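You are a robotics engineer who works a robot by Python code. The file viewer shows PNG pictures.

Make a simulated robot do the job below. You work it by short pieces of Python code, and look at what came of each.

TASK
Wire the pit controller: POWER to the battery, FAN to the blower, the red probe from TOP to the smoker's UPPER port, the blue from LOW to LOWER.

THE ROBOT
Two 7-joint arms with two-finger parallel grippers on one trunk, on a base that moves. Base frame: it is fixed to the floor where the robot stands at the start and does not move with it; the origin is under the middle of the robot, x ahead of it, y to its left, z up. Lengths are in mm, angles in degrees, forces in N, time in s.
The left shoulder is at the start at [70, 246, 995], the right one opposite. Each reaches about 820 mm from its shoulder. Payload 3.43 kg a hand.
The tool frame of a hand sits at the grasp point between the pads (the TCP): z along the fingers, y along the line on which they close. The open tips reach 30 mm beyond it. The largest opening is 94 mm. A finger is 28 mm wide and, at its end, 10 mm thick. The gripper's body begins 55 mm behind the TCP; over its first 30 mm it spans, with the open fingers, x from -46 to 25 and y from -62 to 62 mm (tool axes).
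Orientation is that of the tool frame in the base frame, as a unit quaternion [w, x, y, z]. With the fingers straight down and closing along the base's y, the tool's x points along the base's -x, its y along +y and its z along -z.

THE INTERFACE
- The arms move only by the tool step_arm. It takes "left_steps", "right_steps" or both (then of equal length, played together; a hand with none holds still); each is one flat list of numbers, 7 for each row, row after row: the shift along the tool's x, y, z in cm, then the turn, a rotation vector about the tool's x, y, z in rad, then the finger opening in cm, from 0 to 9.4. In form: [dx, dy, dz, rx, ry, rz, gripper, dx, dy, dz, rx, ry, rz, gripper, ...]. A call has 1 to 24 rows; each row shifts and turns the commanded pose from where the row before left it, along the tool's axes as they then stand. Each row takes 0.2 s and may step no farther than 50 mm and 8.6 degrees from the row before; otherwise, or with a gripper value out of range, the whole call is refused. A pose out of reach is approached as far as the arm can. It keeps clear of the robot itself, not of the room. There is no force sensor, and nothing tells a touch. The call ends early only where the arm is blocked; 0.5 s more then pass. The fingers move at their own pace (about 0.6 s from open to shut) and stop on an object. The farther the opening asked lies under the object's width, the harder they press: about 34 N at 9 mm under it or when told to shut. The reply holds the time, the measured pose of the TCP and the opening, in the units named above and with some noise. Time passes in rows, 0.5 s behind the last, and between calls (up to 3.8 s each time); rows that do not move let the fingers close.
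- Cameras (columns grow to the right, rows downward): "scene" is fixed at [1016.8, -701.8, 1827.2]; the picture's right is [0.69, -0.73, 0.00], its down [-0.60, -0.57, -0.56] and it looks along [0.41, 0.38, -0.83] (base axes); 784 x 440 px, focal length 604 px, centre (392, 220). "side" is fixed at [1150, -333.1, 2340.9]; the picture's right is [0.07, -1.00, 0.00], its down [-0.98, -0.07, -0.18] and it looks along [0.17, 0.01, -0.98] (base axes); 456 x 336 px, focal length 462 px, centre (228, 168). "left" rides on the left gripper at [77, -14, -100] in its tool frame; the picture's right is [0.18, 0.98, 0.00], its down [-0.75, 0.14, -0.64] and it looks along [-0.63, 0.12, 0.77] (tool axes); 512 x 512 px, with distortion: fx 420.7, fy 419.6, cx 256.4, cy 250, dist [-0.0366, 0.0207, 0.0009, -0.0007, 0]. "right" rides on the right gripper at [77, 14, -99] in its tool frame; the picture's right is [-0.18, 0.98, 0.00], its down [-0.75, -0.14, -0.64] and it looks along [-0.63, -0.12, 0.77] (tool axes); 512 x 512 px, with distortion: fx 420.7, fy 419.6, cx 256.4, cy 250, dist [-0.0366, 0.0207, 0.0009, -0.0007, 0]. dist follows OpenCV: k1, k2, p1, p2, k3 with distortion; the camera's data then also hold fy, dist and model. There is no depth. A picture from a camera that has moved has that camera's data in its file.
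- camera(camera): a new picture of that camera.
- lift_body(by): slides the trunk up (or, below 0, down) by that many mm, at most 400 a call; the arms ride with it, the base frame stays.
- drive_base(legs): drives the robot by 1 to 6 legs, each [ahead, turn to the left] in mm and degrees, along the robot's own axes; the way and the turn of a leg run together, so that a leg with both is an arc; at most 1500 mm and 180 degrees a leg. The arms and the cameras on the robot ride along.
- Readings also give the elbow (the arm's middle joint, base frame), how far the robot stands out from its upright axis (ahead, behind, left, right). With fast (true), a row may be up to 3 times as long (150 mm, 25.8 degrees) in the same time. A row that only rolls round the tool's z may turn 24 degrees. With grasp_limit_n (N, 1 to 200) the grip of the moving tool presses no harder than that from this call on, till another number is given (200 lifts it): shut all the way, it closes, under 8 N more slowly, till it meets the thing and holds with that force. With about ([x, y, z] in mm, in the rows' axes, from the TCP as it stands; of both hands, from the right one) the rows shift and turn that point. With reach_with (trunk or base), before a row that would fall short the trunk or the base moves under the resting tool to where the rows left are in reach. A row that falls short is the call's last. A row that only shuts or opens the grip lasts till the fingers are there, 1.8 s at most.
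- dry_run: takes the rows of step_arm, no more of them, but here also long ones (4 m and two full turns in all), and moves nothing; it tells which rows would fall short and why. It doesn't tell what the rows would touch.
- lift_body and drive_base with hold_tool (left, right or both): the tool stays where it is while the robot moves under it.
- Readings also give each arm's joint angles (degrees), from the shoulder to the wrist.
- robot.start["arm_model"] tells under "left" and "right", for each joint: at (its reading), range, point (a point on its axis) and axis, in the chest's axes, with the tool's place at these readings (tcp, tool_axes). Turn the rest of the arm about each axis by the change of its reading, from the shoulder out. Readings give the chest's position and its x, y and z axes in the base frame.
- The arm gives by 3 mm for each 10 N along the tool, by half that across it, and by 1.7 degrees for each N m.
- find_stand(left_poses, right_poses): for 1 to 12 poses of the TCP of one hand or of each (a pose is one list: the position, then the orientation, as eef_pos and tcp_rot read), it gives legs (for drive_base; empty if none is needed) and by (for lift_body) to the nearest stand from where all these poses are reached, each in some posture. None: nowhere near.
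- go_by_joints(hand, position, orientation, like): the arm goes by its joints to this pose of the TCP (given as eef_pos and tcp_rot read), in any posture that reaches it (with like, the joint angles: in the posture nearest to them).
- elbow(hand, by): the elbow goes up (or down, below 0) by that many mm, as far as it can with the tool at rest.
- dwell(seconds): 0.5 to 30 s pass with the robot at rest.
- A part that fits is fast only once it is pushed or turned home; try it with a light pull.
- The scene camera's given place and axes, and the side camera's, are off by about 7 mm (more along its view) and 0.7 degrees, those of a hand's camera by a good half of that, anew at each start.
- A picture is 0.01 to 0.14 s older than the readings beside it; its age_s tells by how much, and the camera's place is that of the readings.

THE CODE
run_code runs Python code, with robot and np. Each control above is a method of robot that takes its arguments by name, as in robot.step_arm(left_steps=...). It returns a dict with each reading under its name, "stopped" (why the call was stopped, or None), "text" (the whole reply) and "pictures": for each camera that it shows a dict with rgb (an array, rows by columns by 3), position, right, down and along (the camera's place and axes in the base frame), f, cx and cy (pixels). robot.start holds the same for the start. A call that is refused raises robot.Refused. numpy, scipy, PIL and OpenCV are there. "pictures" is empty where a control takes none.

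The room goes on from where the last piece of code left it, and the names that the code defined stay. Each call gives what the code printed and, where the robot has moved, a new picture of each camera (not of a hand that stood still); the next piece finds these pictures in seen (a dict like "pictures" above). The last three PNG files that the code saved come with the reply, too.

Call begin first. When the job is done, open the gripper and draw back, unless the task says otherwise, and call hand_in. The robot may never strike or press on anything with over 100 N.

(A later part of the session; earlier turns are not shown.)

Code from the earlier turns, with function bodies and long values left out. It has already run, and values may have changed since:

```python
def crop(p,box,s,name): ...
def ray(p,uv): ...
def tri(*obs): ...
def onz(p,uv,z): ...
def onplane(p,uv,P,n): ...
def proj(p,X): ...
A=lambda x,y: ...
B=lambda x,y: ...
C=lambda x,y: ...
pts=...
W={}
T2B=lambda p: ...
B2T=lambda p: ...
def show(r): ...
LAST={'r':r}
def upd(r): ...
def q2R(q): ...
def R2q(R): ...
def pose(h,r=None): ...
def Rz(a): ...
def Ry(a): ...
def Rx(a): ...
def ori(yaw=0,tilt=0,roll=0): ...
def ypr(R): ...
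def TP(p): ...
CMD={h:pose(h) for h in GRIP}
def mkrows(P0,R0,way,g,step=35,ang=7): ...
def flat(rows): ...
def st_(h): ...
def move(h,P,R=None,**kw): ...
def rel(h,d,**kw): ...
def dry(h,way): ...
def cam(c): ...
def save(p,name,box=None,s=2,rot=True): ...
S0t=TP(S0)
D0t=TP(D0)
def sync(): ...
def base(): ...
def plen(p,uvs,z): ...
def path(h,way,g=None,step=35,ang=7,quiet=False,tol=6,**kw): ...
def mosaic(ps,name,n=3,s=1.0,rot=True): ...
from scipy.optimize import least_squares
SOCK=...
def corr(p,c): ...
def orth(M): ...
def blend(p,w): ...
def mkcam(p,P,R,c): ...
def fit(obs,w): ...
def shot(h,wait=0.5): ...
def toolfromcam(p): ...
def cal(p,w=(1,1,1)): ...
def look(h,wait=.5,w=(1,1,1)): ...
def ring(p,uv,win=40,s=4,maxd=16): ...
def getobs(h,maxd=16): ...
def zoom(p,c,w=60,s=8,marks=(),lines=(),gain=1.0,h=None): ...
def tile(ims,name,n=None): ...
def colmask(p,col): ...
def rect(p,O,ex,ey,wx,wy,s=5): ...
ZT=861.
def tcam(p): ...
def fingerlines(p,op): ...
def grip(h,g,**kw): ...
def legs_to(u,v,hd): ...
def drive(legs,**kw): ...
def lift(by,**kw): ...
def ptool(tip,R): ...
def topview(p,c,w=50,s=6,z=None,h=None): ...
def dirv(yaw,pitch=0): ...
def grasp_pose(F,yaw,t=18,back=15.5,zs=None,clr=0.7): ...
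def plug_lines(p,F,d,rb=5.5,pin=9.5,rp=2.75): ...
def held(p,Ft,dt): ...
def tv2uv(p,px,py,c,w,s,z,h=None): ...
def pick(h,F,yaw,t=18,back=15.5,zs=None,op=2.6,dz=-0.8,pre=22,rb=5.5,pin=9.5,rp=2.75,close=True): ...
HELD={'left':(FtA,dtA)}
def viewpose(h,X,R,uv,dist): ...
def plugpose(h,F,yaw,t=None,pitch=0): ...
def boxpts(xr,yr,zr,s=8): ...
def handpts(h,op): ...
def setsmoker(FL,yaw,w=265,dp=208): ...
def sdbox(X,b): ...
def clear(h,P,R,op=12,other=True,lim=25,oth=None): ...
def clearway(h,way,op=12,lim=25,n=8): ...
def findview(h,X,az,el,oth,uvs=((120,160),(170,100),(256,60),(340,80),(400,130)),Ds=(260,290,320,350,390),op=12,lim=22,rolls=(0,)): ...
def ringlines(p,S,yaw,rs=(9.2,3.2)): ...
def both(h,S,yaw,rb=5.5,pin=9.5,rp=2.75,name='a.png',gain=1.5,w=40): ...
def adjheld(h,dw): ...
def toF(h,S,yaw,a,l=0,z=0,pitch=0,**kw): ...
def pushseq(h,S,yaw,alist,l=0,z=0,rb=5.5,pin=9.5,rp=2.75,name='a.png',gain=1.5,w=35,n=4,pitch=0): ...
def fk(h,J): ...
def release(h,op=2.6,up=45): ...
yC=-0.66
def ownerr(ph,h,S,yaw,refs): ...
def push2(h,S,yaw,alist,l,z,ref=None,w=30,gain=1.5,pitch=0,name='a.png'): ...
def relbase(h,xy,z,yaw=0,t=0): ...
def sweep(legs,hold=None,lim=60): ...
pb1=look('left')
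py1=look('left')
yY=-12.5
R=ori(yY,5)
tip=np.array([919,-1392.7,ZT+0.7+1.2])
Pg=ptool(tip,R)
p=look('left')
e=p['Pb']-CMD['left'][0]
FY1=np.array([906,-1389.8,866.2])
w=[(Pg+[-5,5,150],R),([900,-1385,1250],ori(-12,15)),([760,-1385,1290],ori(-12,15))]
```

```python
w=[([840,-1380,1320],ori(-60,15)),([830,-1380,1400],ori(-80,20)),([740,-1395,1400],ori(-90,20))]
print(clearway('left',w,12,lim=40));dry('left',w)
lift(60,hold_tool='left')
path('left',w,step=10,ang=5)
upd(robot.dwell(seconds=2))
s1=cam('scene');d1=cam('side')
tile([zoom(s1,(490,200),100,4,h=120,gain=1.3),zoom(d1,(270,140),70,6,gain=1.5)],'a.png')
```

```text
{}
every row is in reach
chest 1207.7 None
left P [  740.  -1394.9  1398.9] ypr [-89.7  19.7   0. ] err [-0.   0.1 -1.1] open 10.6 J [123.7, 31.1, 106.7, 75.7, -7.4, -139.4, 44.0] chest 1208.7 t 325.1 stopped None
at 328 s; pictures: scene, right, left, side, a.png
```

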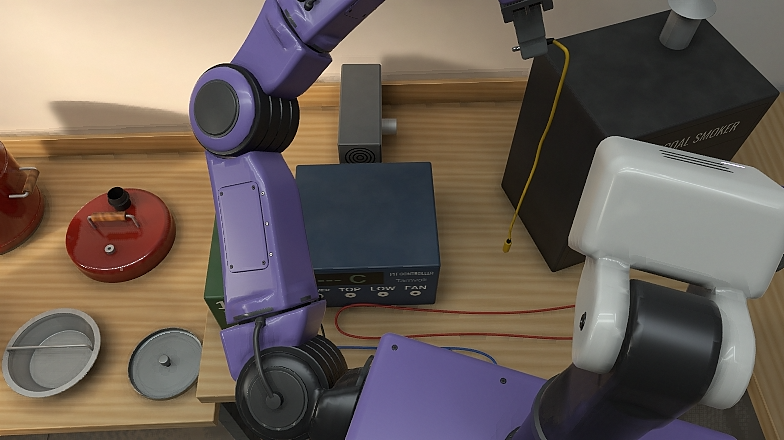

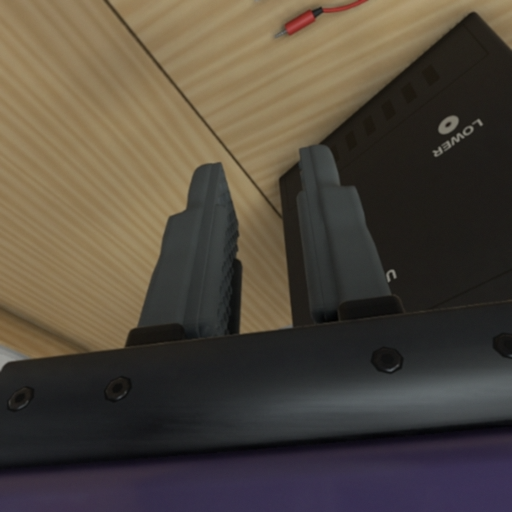

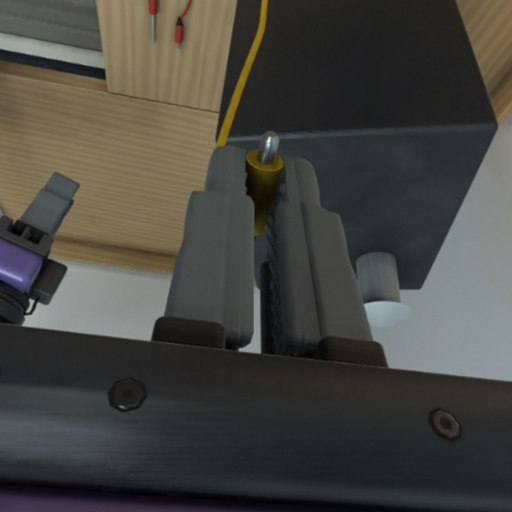

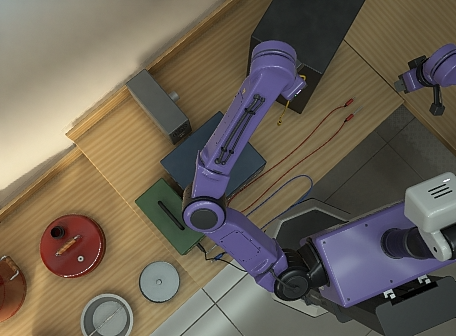

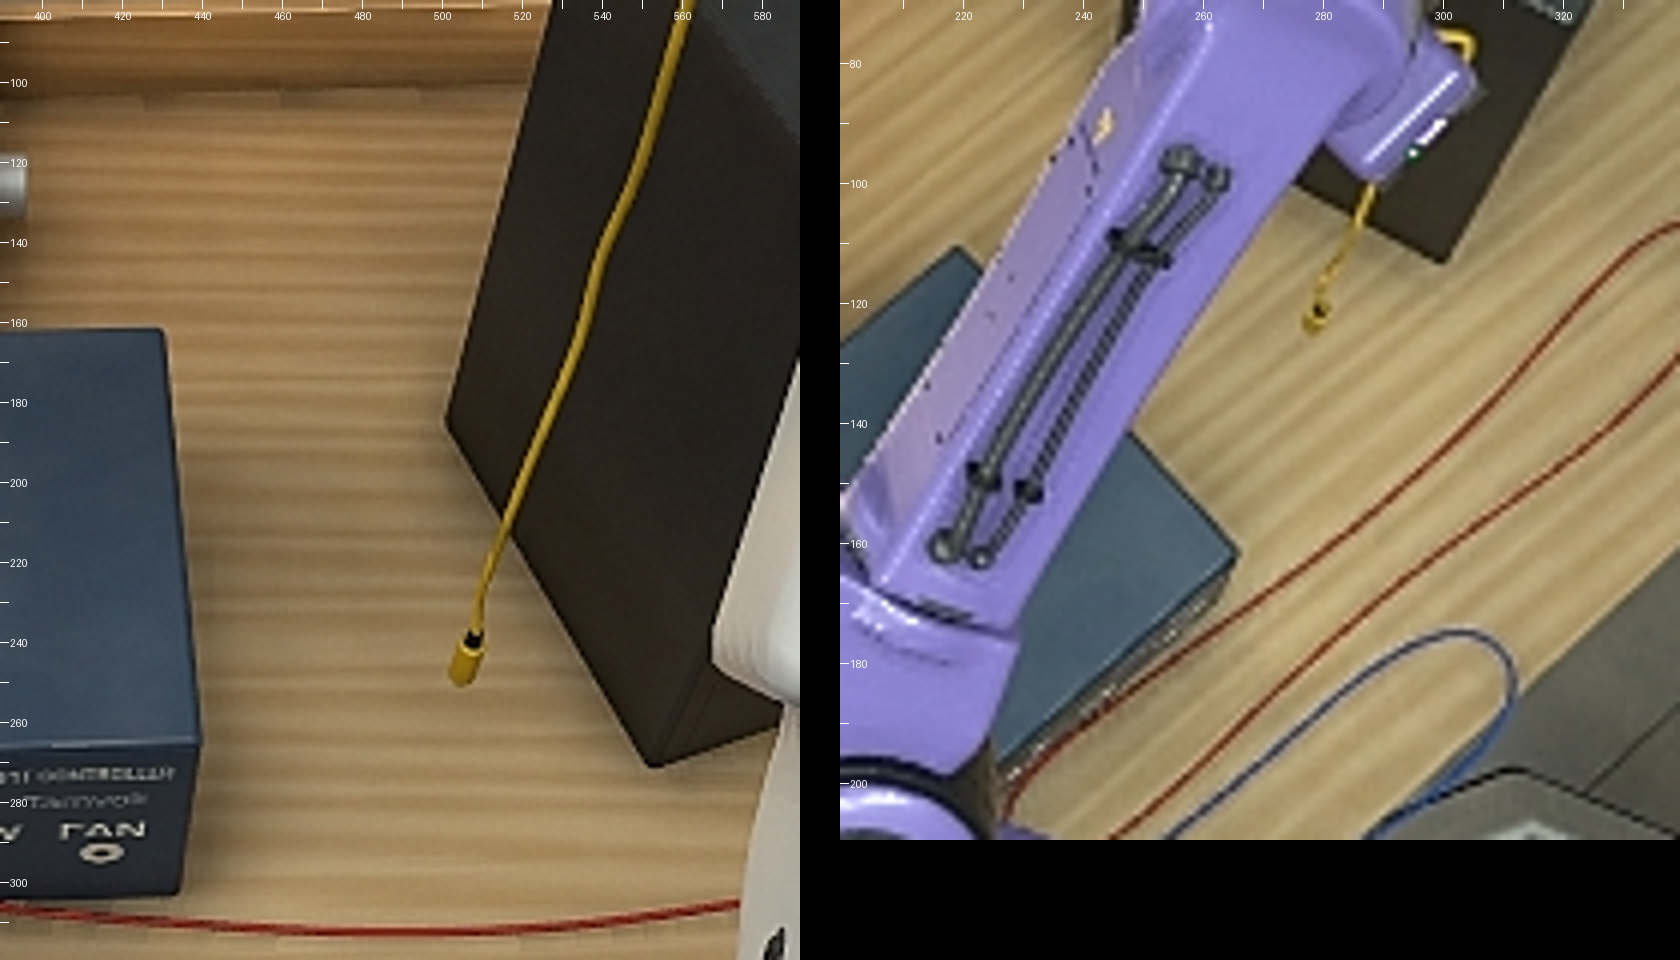

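```python
kn=[(SOCK['POWER'],A(469,871),None),(SOCK['TOP'],A(580,867),None),(SOCK['LOW'],A(690,864),None),(SOCK['FAN'],A(800,861),None),(SOCK['OUT'],A(232,949),None),
([592,-1059.5,867],A(354,1058),C(575,870)),([919.5,-1392.8,866.3],A(957,498),C(607,361)),([911.3,-1431,866.3],A(1024,508),C(643,340)),([933,-1000.8,866],None,C(273,632)),([919,-1039.5,866],None,C(315,613)),
([924.7,-1474.8,861],B(209,495),C(669,301)),([672.5,-1084.5,999],A(374,780),C(527,774)),([670,-1317.5,999],A(885,768),C(742,583)),([880.5,-1320.5,999],A(852,415),C(574,400)),([882.5,-1086.5,999],A(397,427),C(361,581))]
FC={}
for nm,p,j in(('scene',S0t,1),('side',D0t,2)):
    f=lambda c:np.concatenate([proj(corr(p,c),k[0])-k[j] for k in kn if k[j] is not None]+[c/np.array([7,7,12,.7,.7,.7])*.4])
    s=least_squares(f,np.zeros(6));FC[nm]=s.x;print(nm,s.x,s.fun[:-6].std())
def fx(n): return corr(cam(n),FC[n])
S0c=corr(S0t,FC['scene']);D0c=corr(D0t,FC['side'])
for k,(a,b) in pts.items(): W[k]=tri((S0c,a),(D0c,b))[0];print(k,W[k])
s1=fx('scene');d1=fx('side');print(tri((s1,(507.5,239)),(d1,(279.5,121))))
```

```text
scene [ 0.4 -3.5  1.1 -0.4  0.4  0.2] 0.41688445587534223
side [ 6.8 -2.1  0.2 -0.2  0.2  0.1] 0.2414388350487775
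ctl FL [  672.6 -1083.5  1001.2]
ctl FR [  671.4 -1318.9   996.2]
ctl BR [  880.3 -1320.6   997.2]
ctl BL [  882.3 -1086.3   997.9]
bat FL [ 631.5 -957.5  998.1]
bat FR [  632.8 -1058.6   992.2]
bat BR [  842.9 -1057.2   990.7]
bat BL [ 843.1 -954.9  991.1]
blw FL [  924.9 -1158.6  1000.3]
blw FR [  926.6 -1235.    995.9]
blw BR [ 1133.9 -1240.6   996.3]
blw BL [ 1134.  -1166.1   999.3]
smk FL top [  727.5 -1540.3  1213.3]
smk BL top [  922.  -1475.9  1216.7]
smk FL bot [  724.9 -1540.3   861.9]
smk BL bot [  924.7 -1475.4   860.4]
yel1 [  917.6 -1392.    871.3]
yel2 [  911.1 -1430.8   868.2]
blue probe [  592.6 -1060.1   867.6]
blue plug [  553.8 -1023.1   869. ]
red plug [  644.5 -1688.    863.7]
red probe [  606.4 -1651.1   863.8]
tab FR [  522.6 -1829.8   856.6]
tab FL [ 523.1 -924.6  867.4]
tab BL [1146.9 -922.9  869.9]
(array([  739.1, -1444. ,   957.3]), [0.7, 0.7])
at 329 s; pictures: none, as the robot has not moved
```

```python
R=ori(-90,20)
w=[([790,-1375,1399],R),([790,-1375,1350],R),([720,-1365,1315],R),([650,-1330,1270],ori(-100,15))]
print(clearway('left',w,12,lim=40));dry('left',w)
path('left',w,step=7,ang=4)
upd(robot.dwell(seconds=1))
s1=fx('scene');d1=fx('side')
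tile([zoom(s1,(490,240),100,4,h=100,gain=1.3),zoom(d1,(270,140),70,6,gain=1.5)],'a.png')
```

```text
{}
every row is in reach
left P [  649.8 -1329.6  1267.6] ypr [-99.4  15.    0.1] err [-0.2  0.4 -2.4] open 10.6 J [114.0, 54.2, 108.6, 118.2, -12.3, -124.4, 38.7] chest 1210.9 t 337.9 stopped None
at 339 s; pictures: scene, left, side, a.png
```

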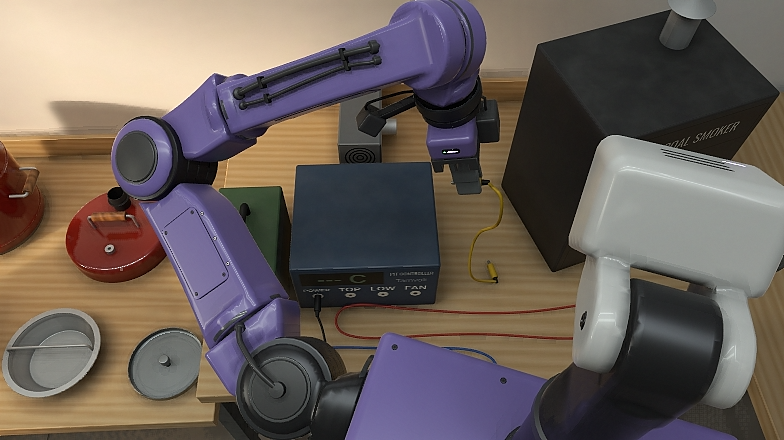

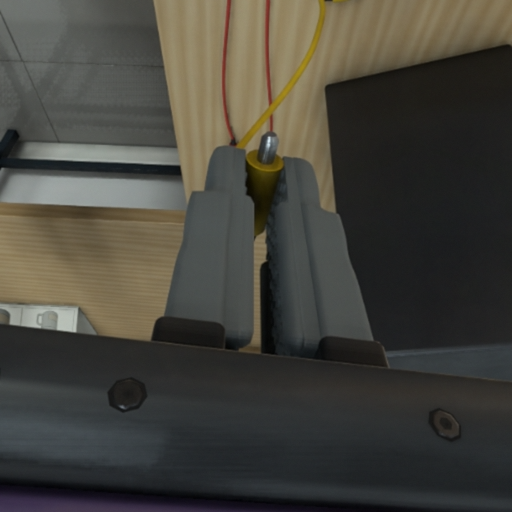

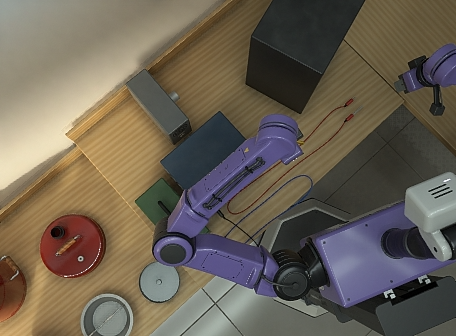

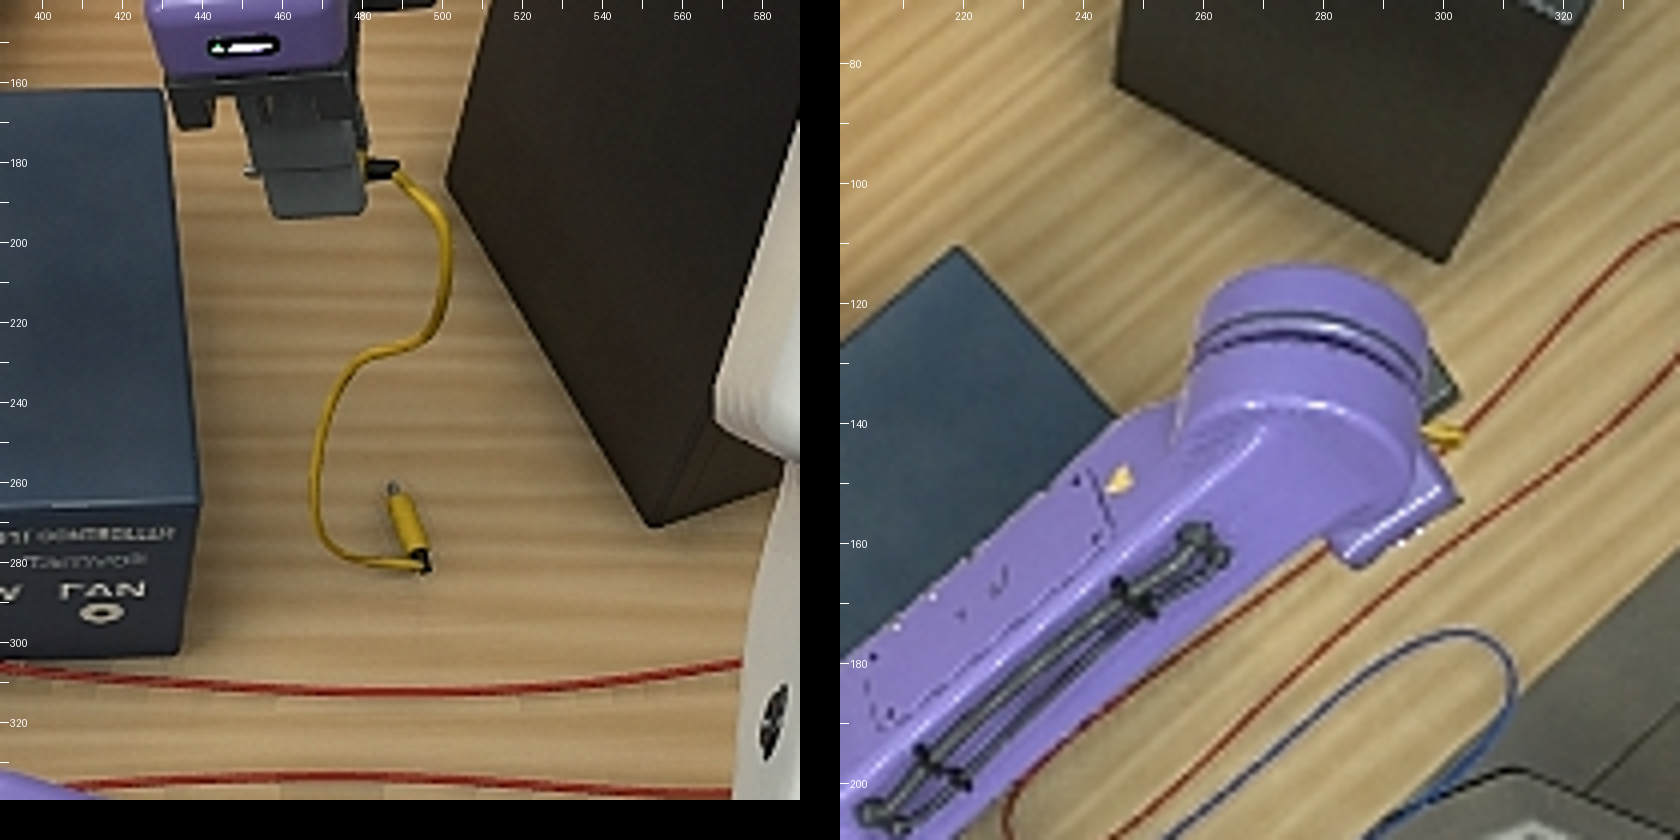

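```python
R=ori(-140,5)
Pp=ptool([745,-1250,1000+0.7+1.2+0.5],R)
w=[([610,-1320,1180],ori(-120,10)),([630,-1280,1110],R),([735,-1255,1075],R),(Pp+[0,0,12],R)]
print(clearway('left',w,12,lim=30));dry('left',w)
path('left',w,step=9,ang=4)
e=look('left')['Pb']-CMD['left'][0];print(e)
s1=fx('scene')
tile([zoom(s1,(450,260),100,4,h=100,gain=1.3)],'a.png')
```

```text
{'finger-ctl': 13.2}
every row is in reach
left P [  746.2 -1247.4  1044.6] ypr [-139.5    4.9    0.1] err [-0.8  0.9  0.3] open 10.6 J [70.2, 68.3, 114.8, 121.8, -47.5, -119.8, -26.0] chest 1214.8 t 352.1 stopped None
[-0.7  0.7 -0.3]
at 353 s; pictures: scene, left, side, a.png
```

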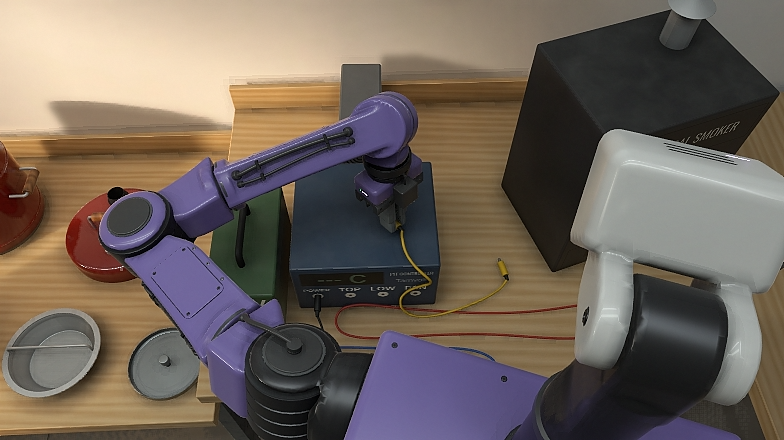

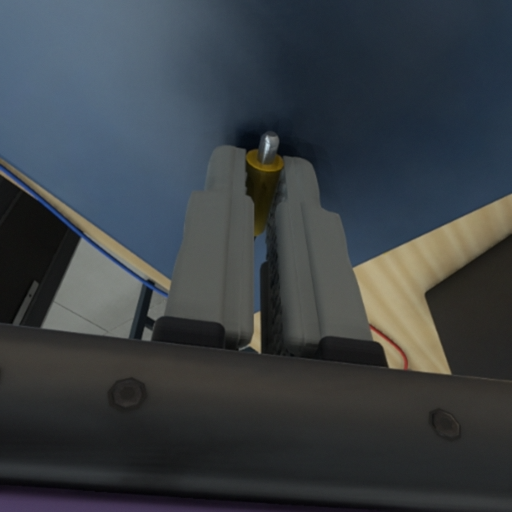

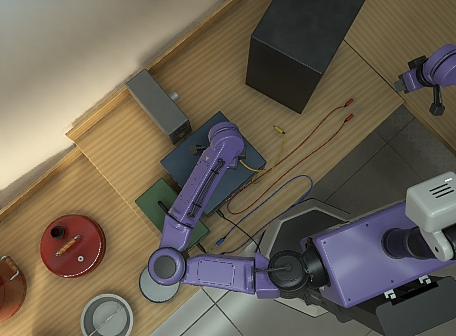

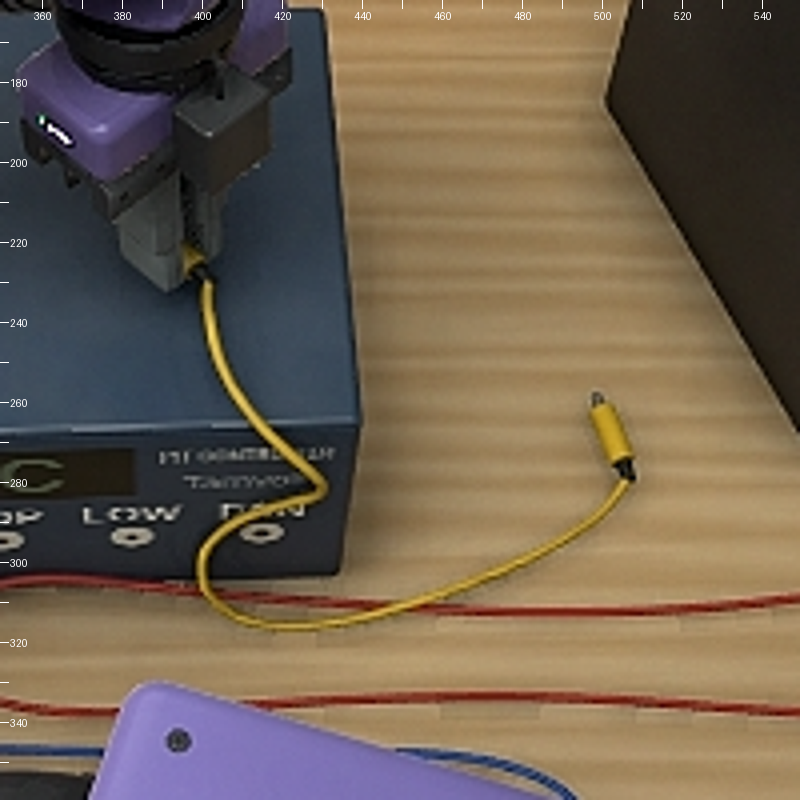

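```python
print(onz(s1,(499,259),866),onz(s1,(506,277),866))
R=ori(15,18)
w=[([580,-1520,1120],ori(10,10)),([690,-1445,1010],ori(10,3))]
print(clearway('right',w,60,lim=40));dry('right',w+[(ptool([715,-1440,866],R),R)])
path('right',w,g=6)
pA=look('right')
move('right',ptool([710,-1442,915],R),R)
pB=look('right')
tile([topview(p,(725,-1440),45,8,z=866) for p in (pA,pB)],'a.png')
```

```text
[  752.3 -1444.6   866. ] [  714.7 -1451.8   866. ]
{'body-smoker': 26.8, 'wrist-smoker': 37.5}
every row is in reach
right P [  689.4 -1443.1  1008. ] ypr [10.3  3.  -0.2] err [-0.6  1.9 -2. ] open 59.5 J [101.7, 12.4, 75.8, 97.6, -56.1, -89.8, 79.1] chest 1217.0 t 355.3 stopped None
right P [  699.5 -1443.3   943. ] ypr [15.2 17.8 -0.1] err [-1.5  1.1 -0.5] open 59.5 J [94.8, 16.6, 71.9, 105.0, -85.2, -73.5, 78.9] chest 1210.1 t 357.1 stopped None
at 358 s; pictures: scene, right, side, a.png
```

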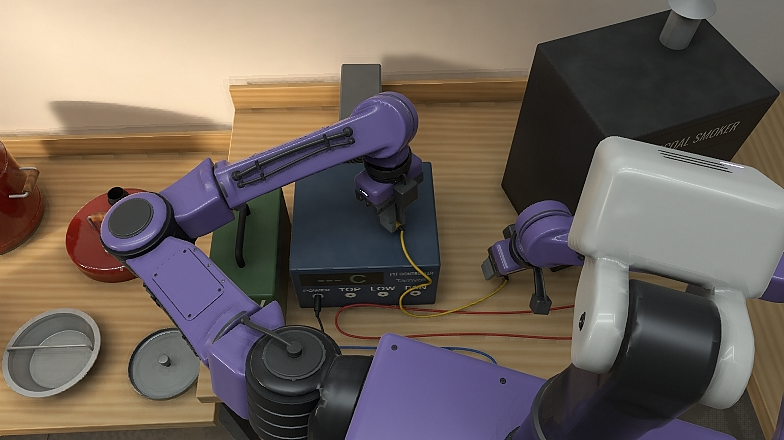

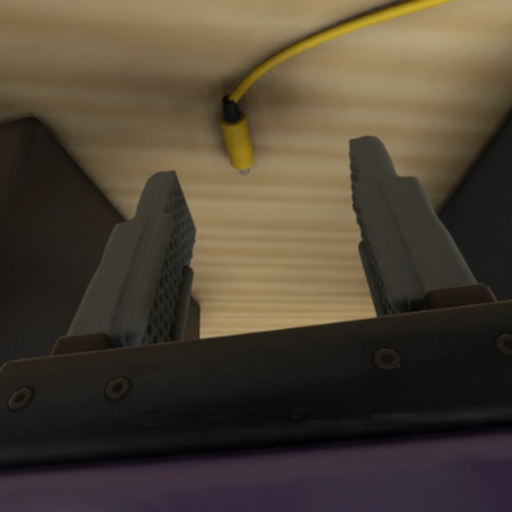

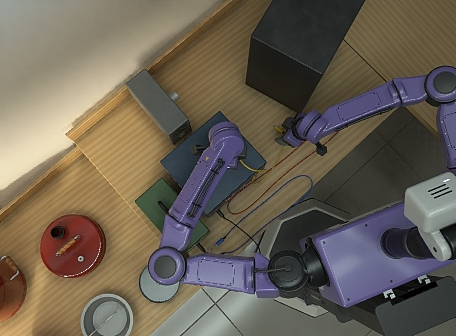

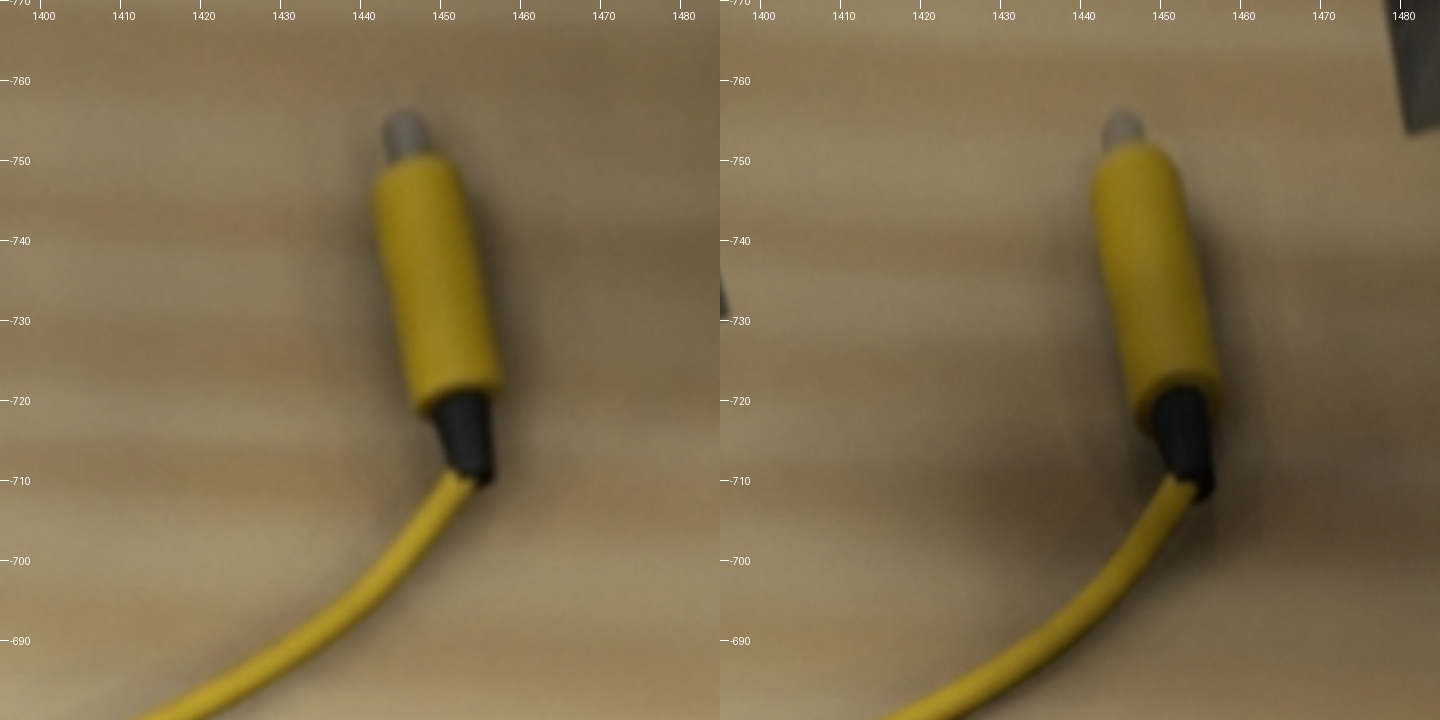

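```python
FY=np.array([747.3,-1446.8,866.2])
print(clear('right',*grasp_pose(FY,10.9),26,lim=45),B2T(LAST['r']['right_elbow']))
HELD['right']=pick('right',FY,10.9)
```

```text
{'finger-table': 0.7, 'body-smoker': 21.5, 'wrist-smoker': 32.8} [  495.  -1742.2  1224.3]
pre err [-0.6  0.4 -1.2]
at grasp [-1.  -0.2 -0.1] [10.9 18.  -0. ]
Ft [-15.8   0.   34.8]
right opening 10.5 None
right P [  721.2 -1452.1   924.7] ypr [11.  18.  -0.1] err [-2.2 -0.3  0.1] open 10.5 J [92.9, 14.7, 71.0, 99.5, -86.5, -72.4, 79.6] chest 1206.2 t 362.6 stopped None
at 363 s; pictures: scene, right, side, a.png
```

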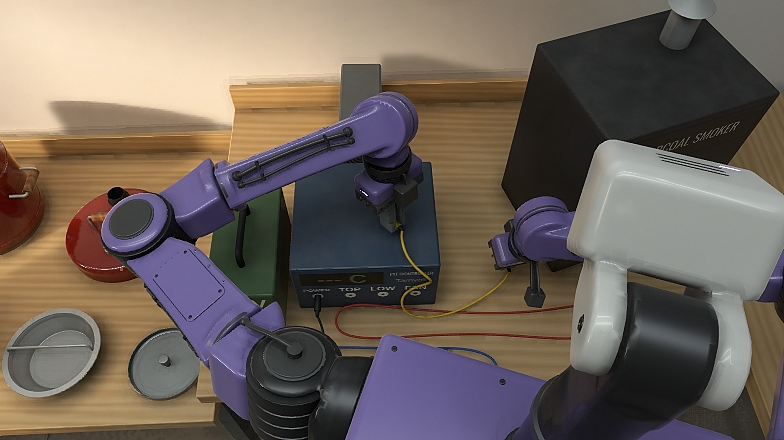

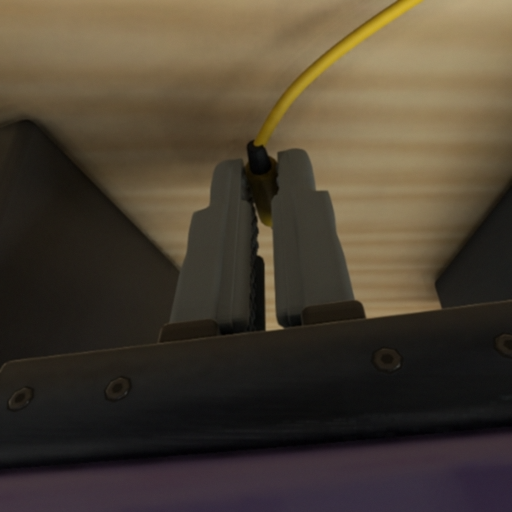

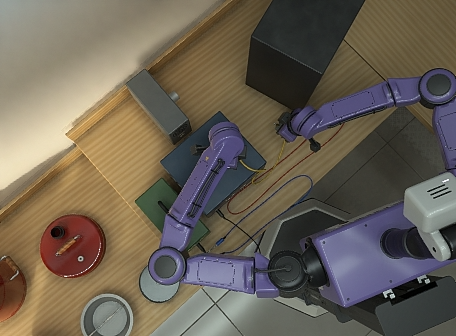

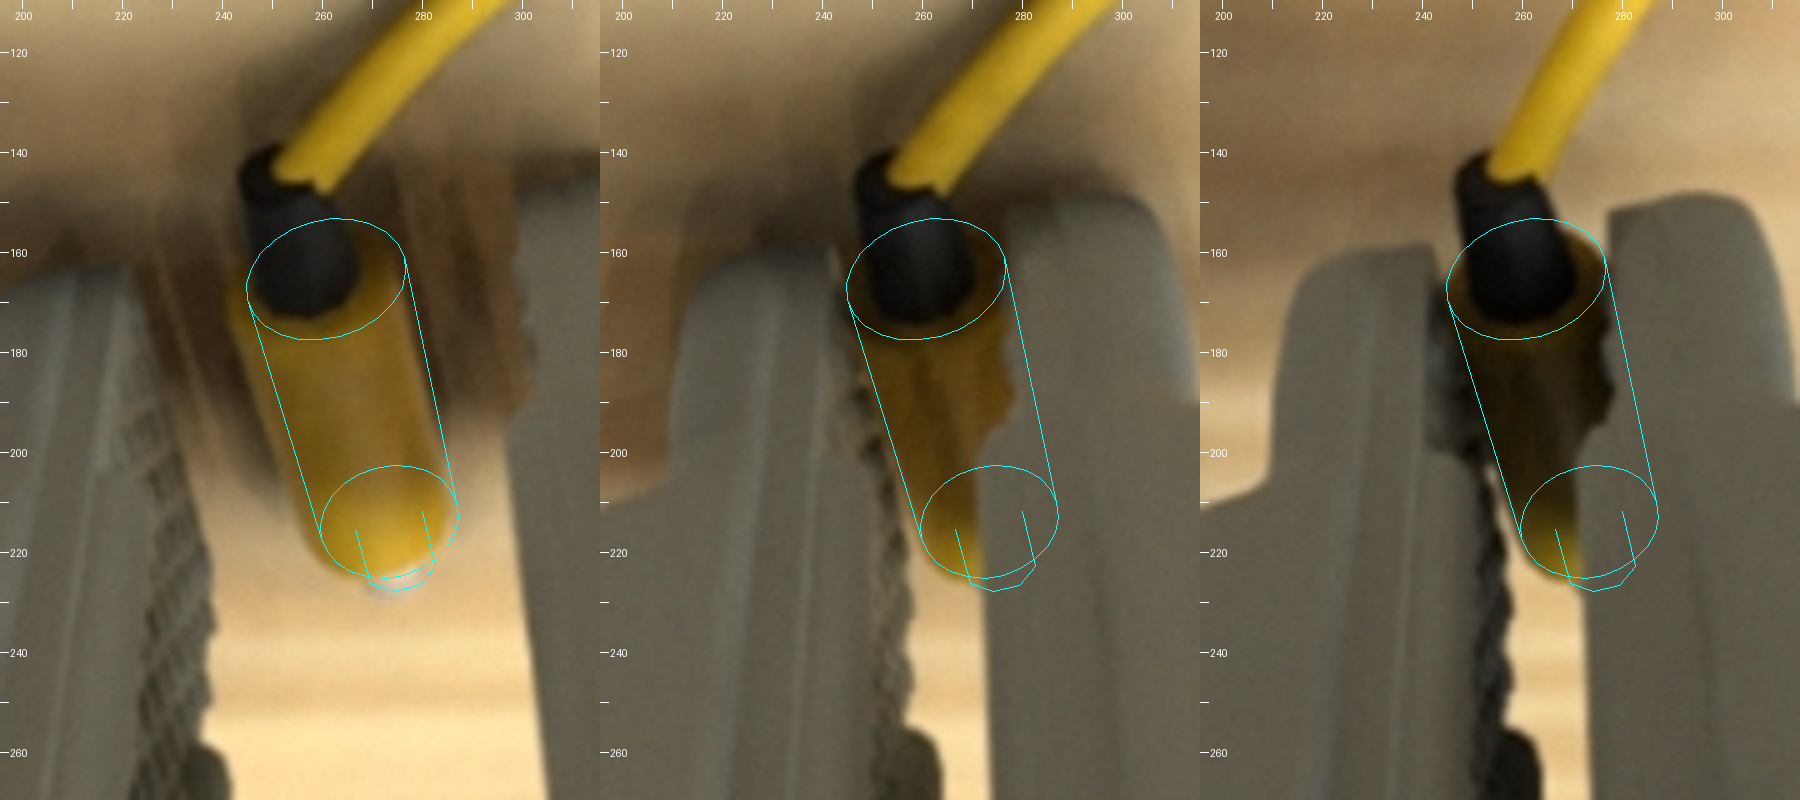

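```python
w=[([640,-1445,960],ori(10,18)),([585,-1420,985],ori(0,18))]
print(clearway('right',w,12));path('right',w,step=12)
R=ori(-105,5)
Pp=ptool([775,-1262,1000+0.7+1.2+0.3],R)
w=[([740,-1280,1150],ori(-120,5)),([770,-1380,1170],ori(-100,5)),([810,-1370,1120],R),([790,-1300,1075],R),(Pp+[0,0,12],R)]
print(clearway('left',w,12,lim=30));dry('left',w)
path('left',w,step=10,ang=4)
e=look('left')['Pb']-CMD['left'][0];print(e)
s1=fx('scene')
tile([zoom(s1,(450,260),100,4,h=100,gain=1.3)],'a.png')
```

```text
{}
right P [  584.4 -1420.1   983.8] ypr [ 0.5 18.3 -0. ] err [-0.6 -0.1 -1.2] open 10.5 J [107.0, 15.4, 71.5, 128.0, -80.9, -82.6, 118.9] chest 1206.0 t 366.3 stopped None
{'finger-ctl': 13.0}
every row is in reach
left P [  774.6 -1259.8  1044. ] ypr [-104.7    4.9    0.1] err [-1.1 -0.4 -0.1] open 10.6 J [81.4, 66.3, 105.0, 116.8, -49.1, -114.8, 4.2] chest 1200.0 t 376.2 stopped None
[-1.1  0.2 -0.6]
at 377 s; pictures: scene, right, left, side, a.png
```

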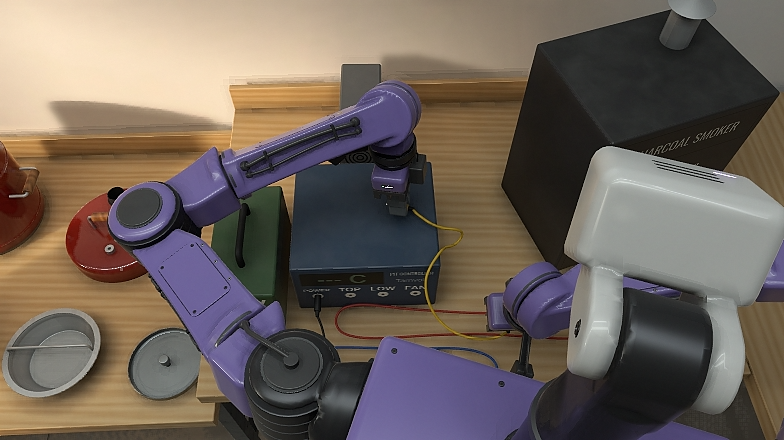

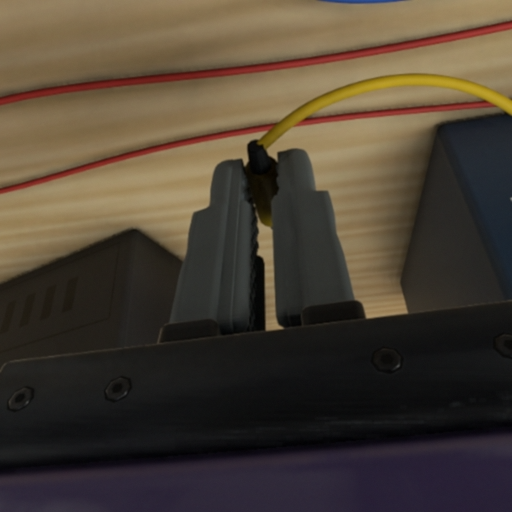

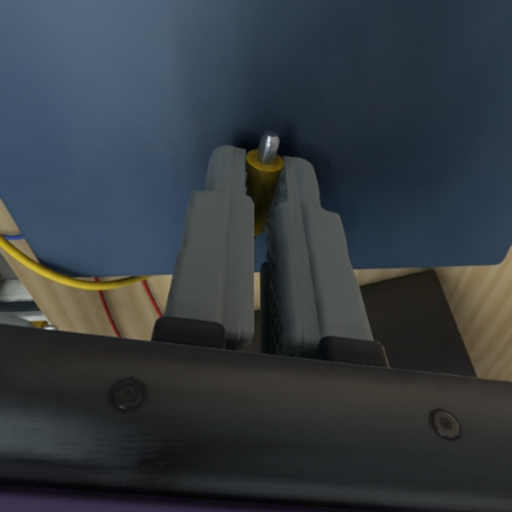

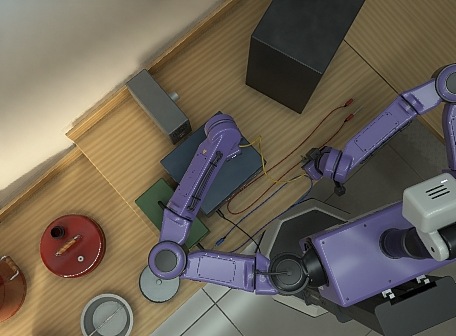

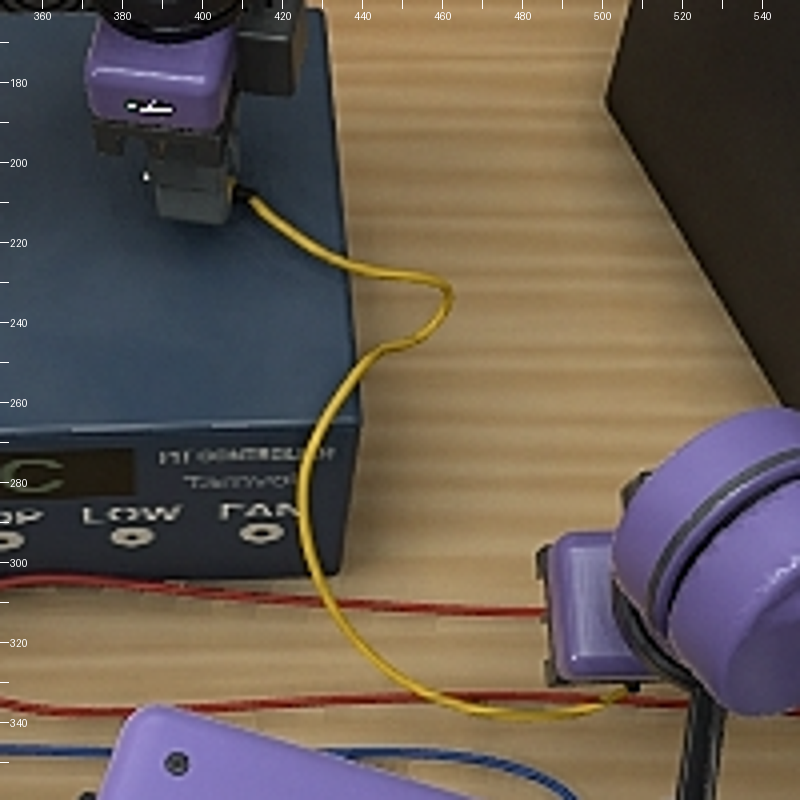

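```python
R=ori(-105,5)
w=[([790,-1290,1090],R),([850,-1385,1085],R)]
print(clearway('left',w,12,lim=40));dry('left',w)
path('left',w,step=10,ang=4)
S=SOCK['FAN']
w=[plugpose('right',[600,-1350,915],yC),plugpose('right',S-dirv(yC)*55,yC)]
print(clearway('right',w,12,lim=30));dry('right',w+[plugpose('right',S,yC)])
path('right',w,step=10)
s1=fx('scene');d1=fx('side')
tile([zoom(s1,(450,260),100,4,h=100,gain=1.3),zoom(d1,(260,160),60,6,gain=1.5)],'a.png')
```

```text
{'finger-ctl': 18.7}
every row is in reach
left P [  847.8 -1384.7  1083. ] ypr [-104.8    5.     0. ] err [-2.2  0.3 -2. ] open 10.6 J [89.9, 36.9, 101.4, 84.8, -47.3, -120.1, 4.9] chest 1202.7 t 380.7 stopped None
{}
every row is in reach
right P [  587.  -1281.    936.6] ypr [-0.8 18.  -0.1] err [-1.6  1.2 -1.3] open 10.5 J [100.0, -14.5, 71.4, 105.0, -80.4, -83.8, 128.3] chest 1207.4 t 384.9 stopped None
at 385 s; pictures: scene, right, left, side, a.png
```

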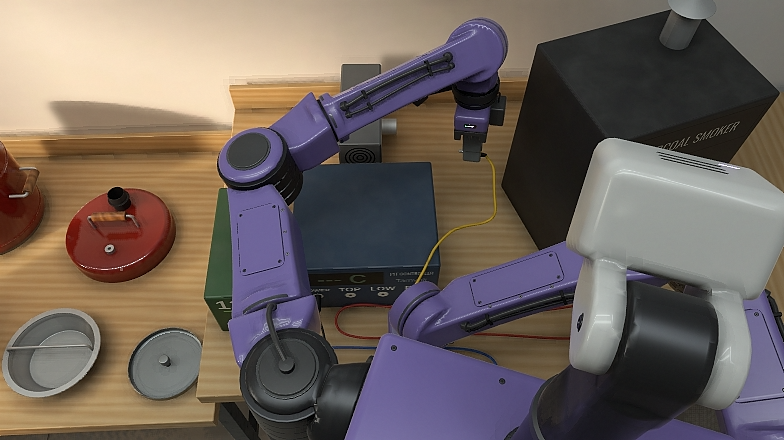

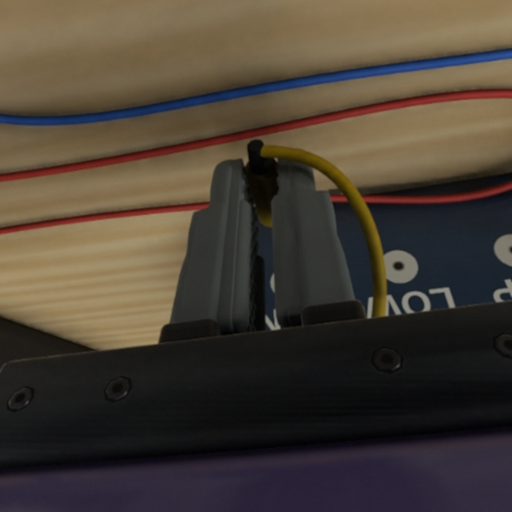

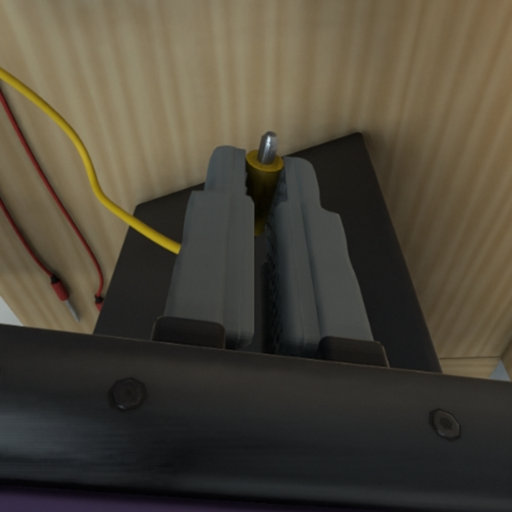

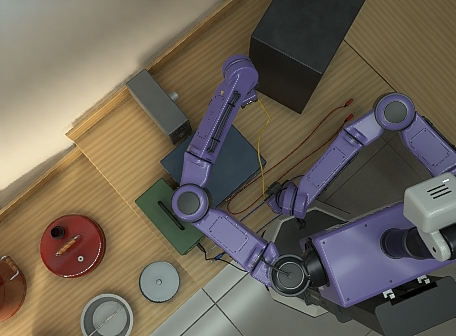

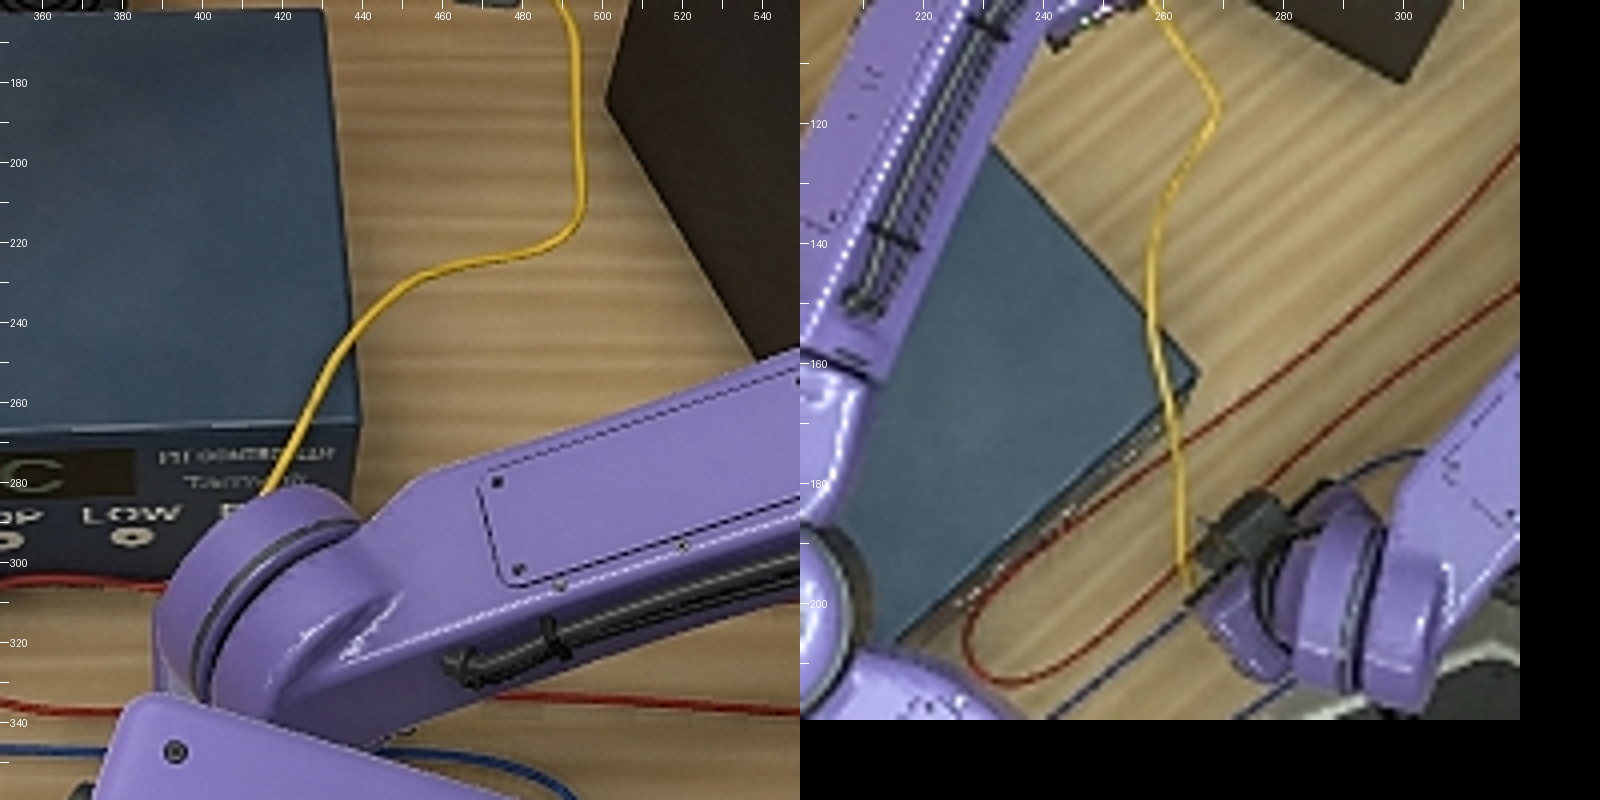

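```python
w=[plugpose('right',[610,-1340,960],10),plugpose('right',[630,-1440,990],55)]
print(clearway('right',w,12,lim=30));dry('right',w)
path('right',w,step=10,ang=5)
R=ori(-105,5)
w=[([835,-1405,1075],R),([815,-1410,1000],R)]
print(clearway('left',w,12,lim=40));dry('left',w)
path('left',w,step=10,ang=4)
s1=fx('scene');d1=fx('side')
tile([zoom(s1,(470,260),100,4,h=100,gain=1.3),zoom(d1,(270,150),60,6,gain=1.5)],'a.png')
```

```text
{}
every row is in reach
right P [  614.2 -1460.3  1018.7] ypr [55.1 18.  -0.1] err [-1.   0.9  0.5] open 10.5 J [95.7, 34.3, 83.0, 124.6, -70.8, -79.0, 37.9] chest 1209.7 t 389.8 stopped None
{'body-smoker': 27.8}
every row is in reach
left P [  813.2 -1408.9   998.8] ypr [-104.8    4.9    0.1] err [-1.8  1.1 -1.2] open 10.6 J [80.3, 36.0, 99.4, 91.3, -60.5, -108.8, 5.2] chest 1207.9 t 393.0 stopped None
at 393 s; pictures: scene, right, left, side, a.png
```

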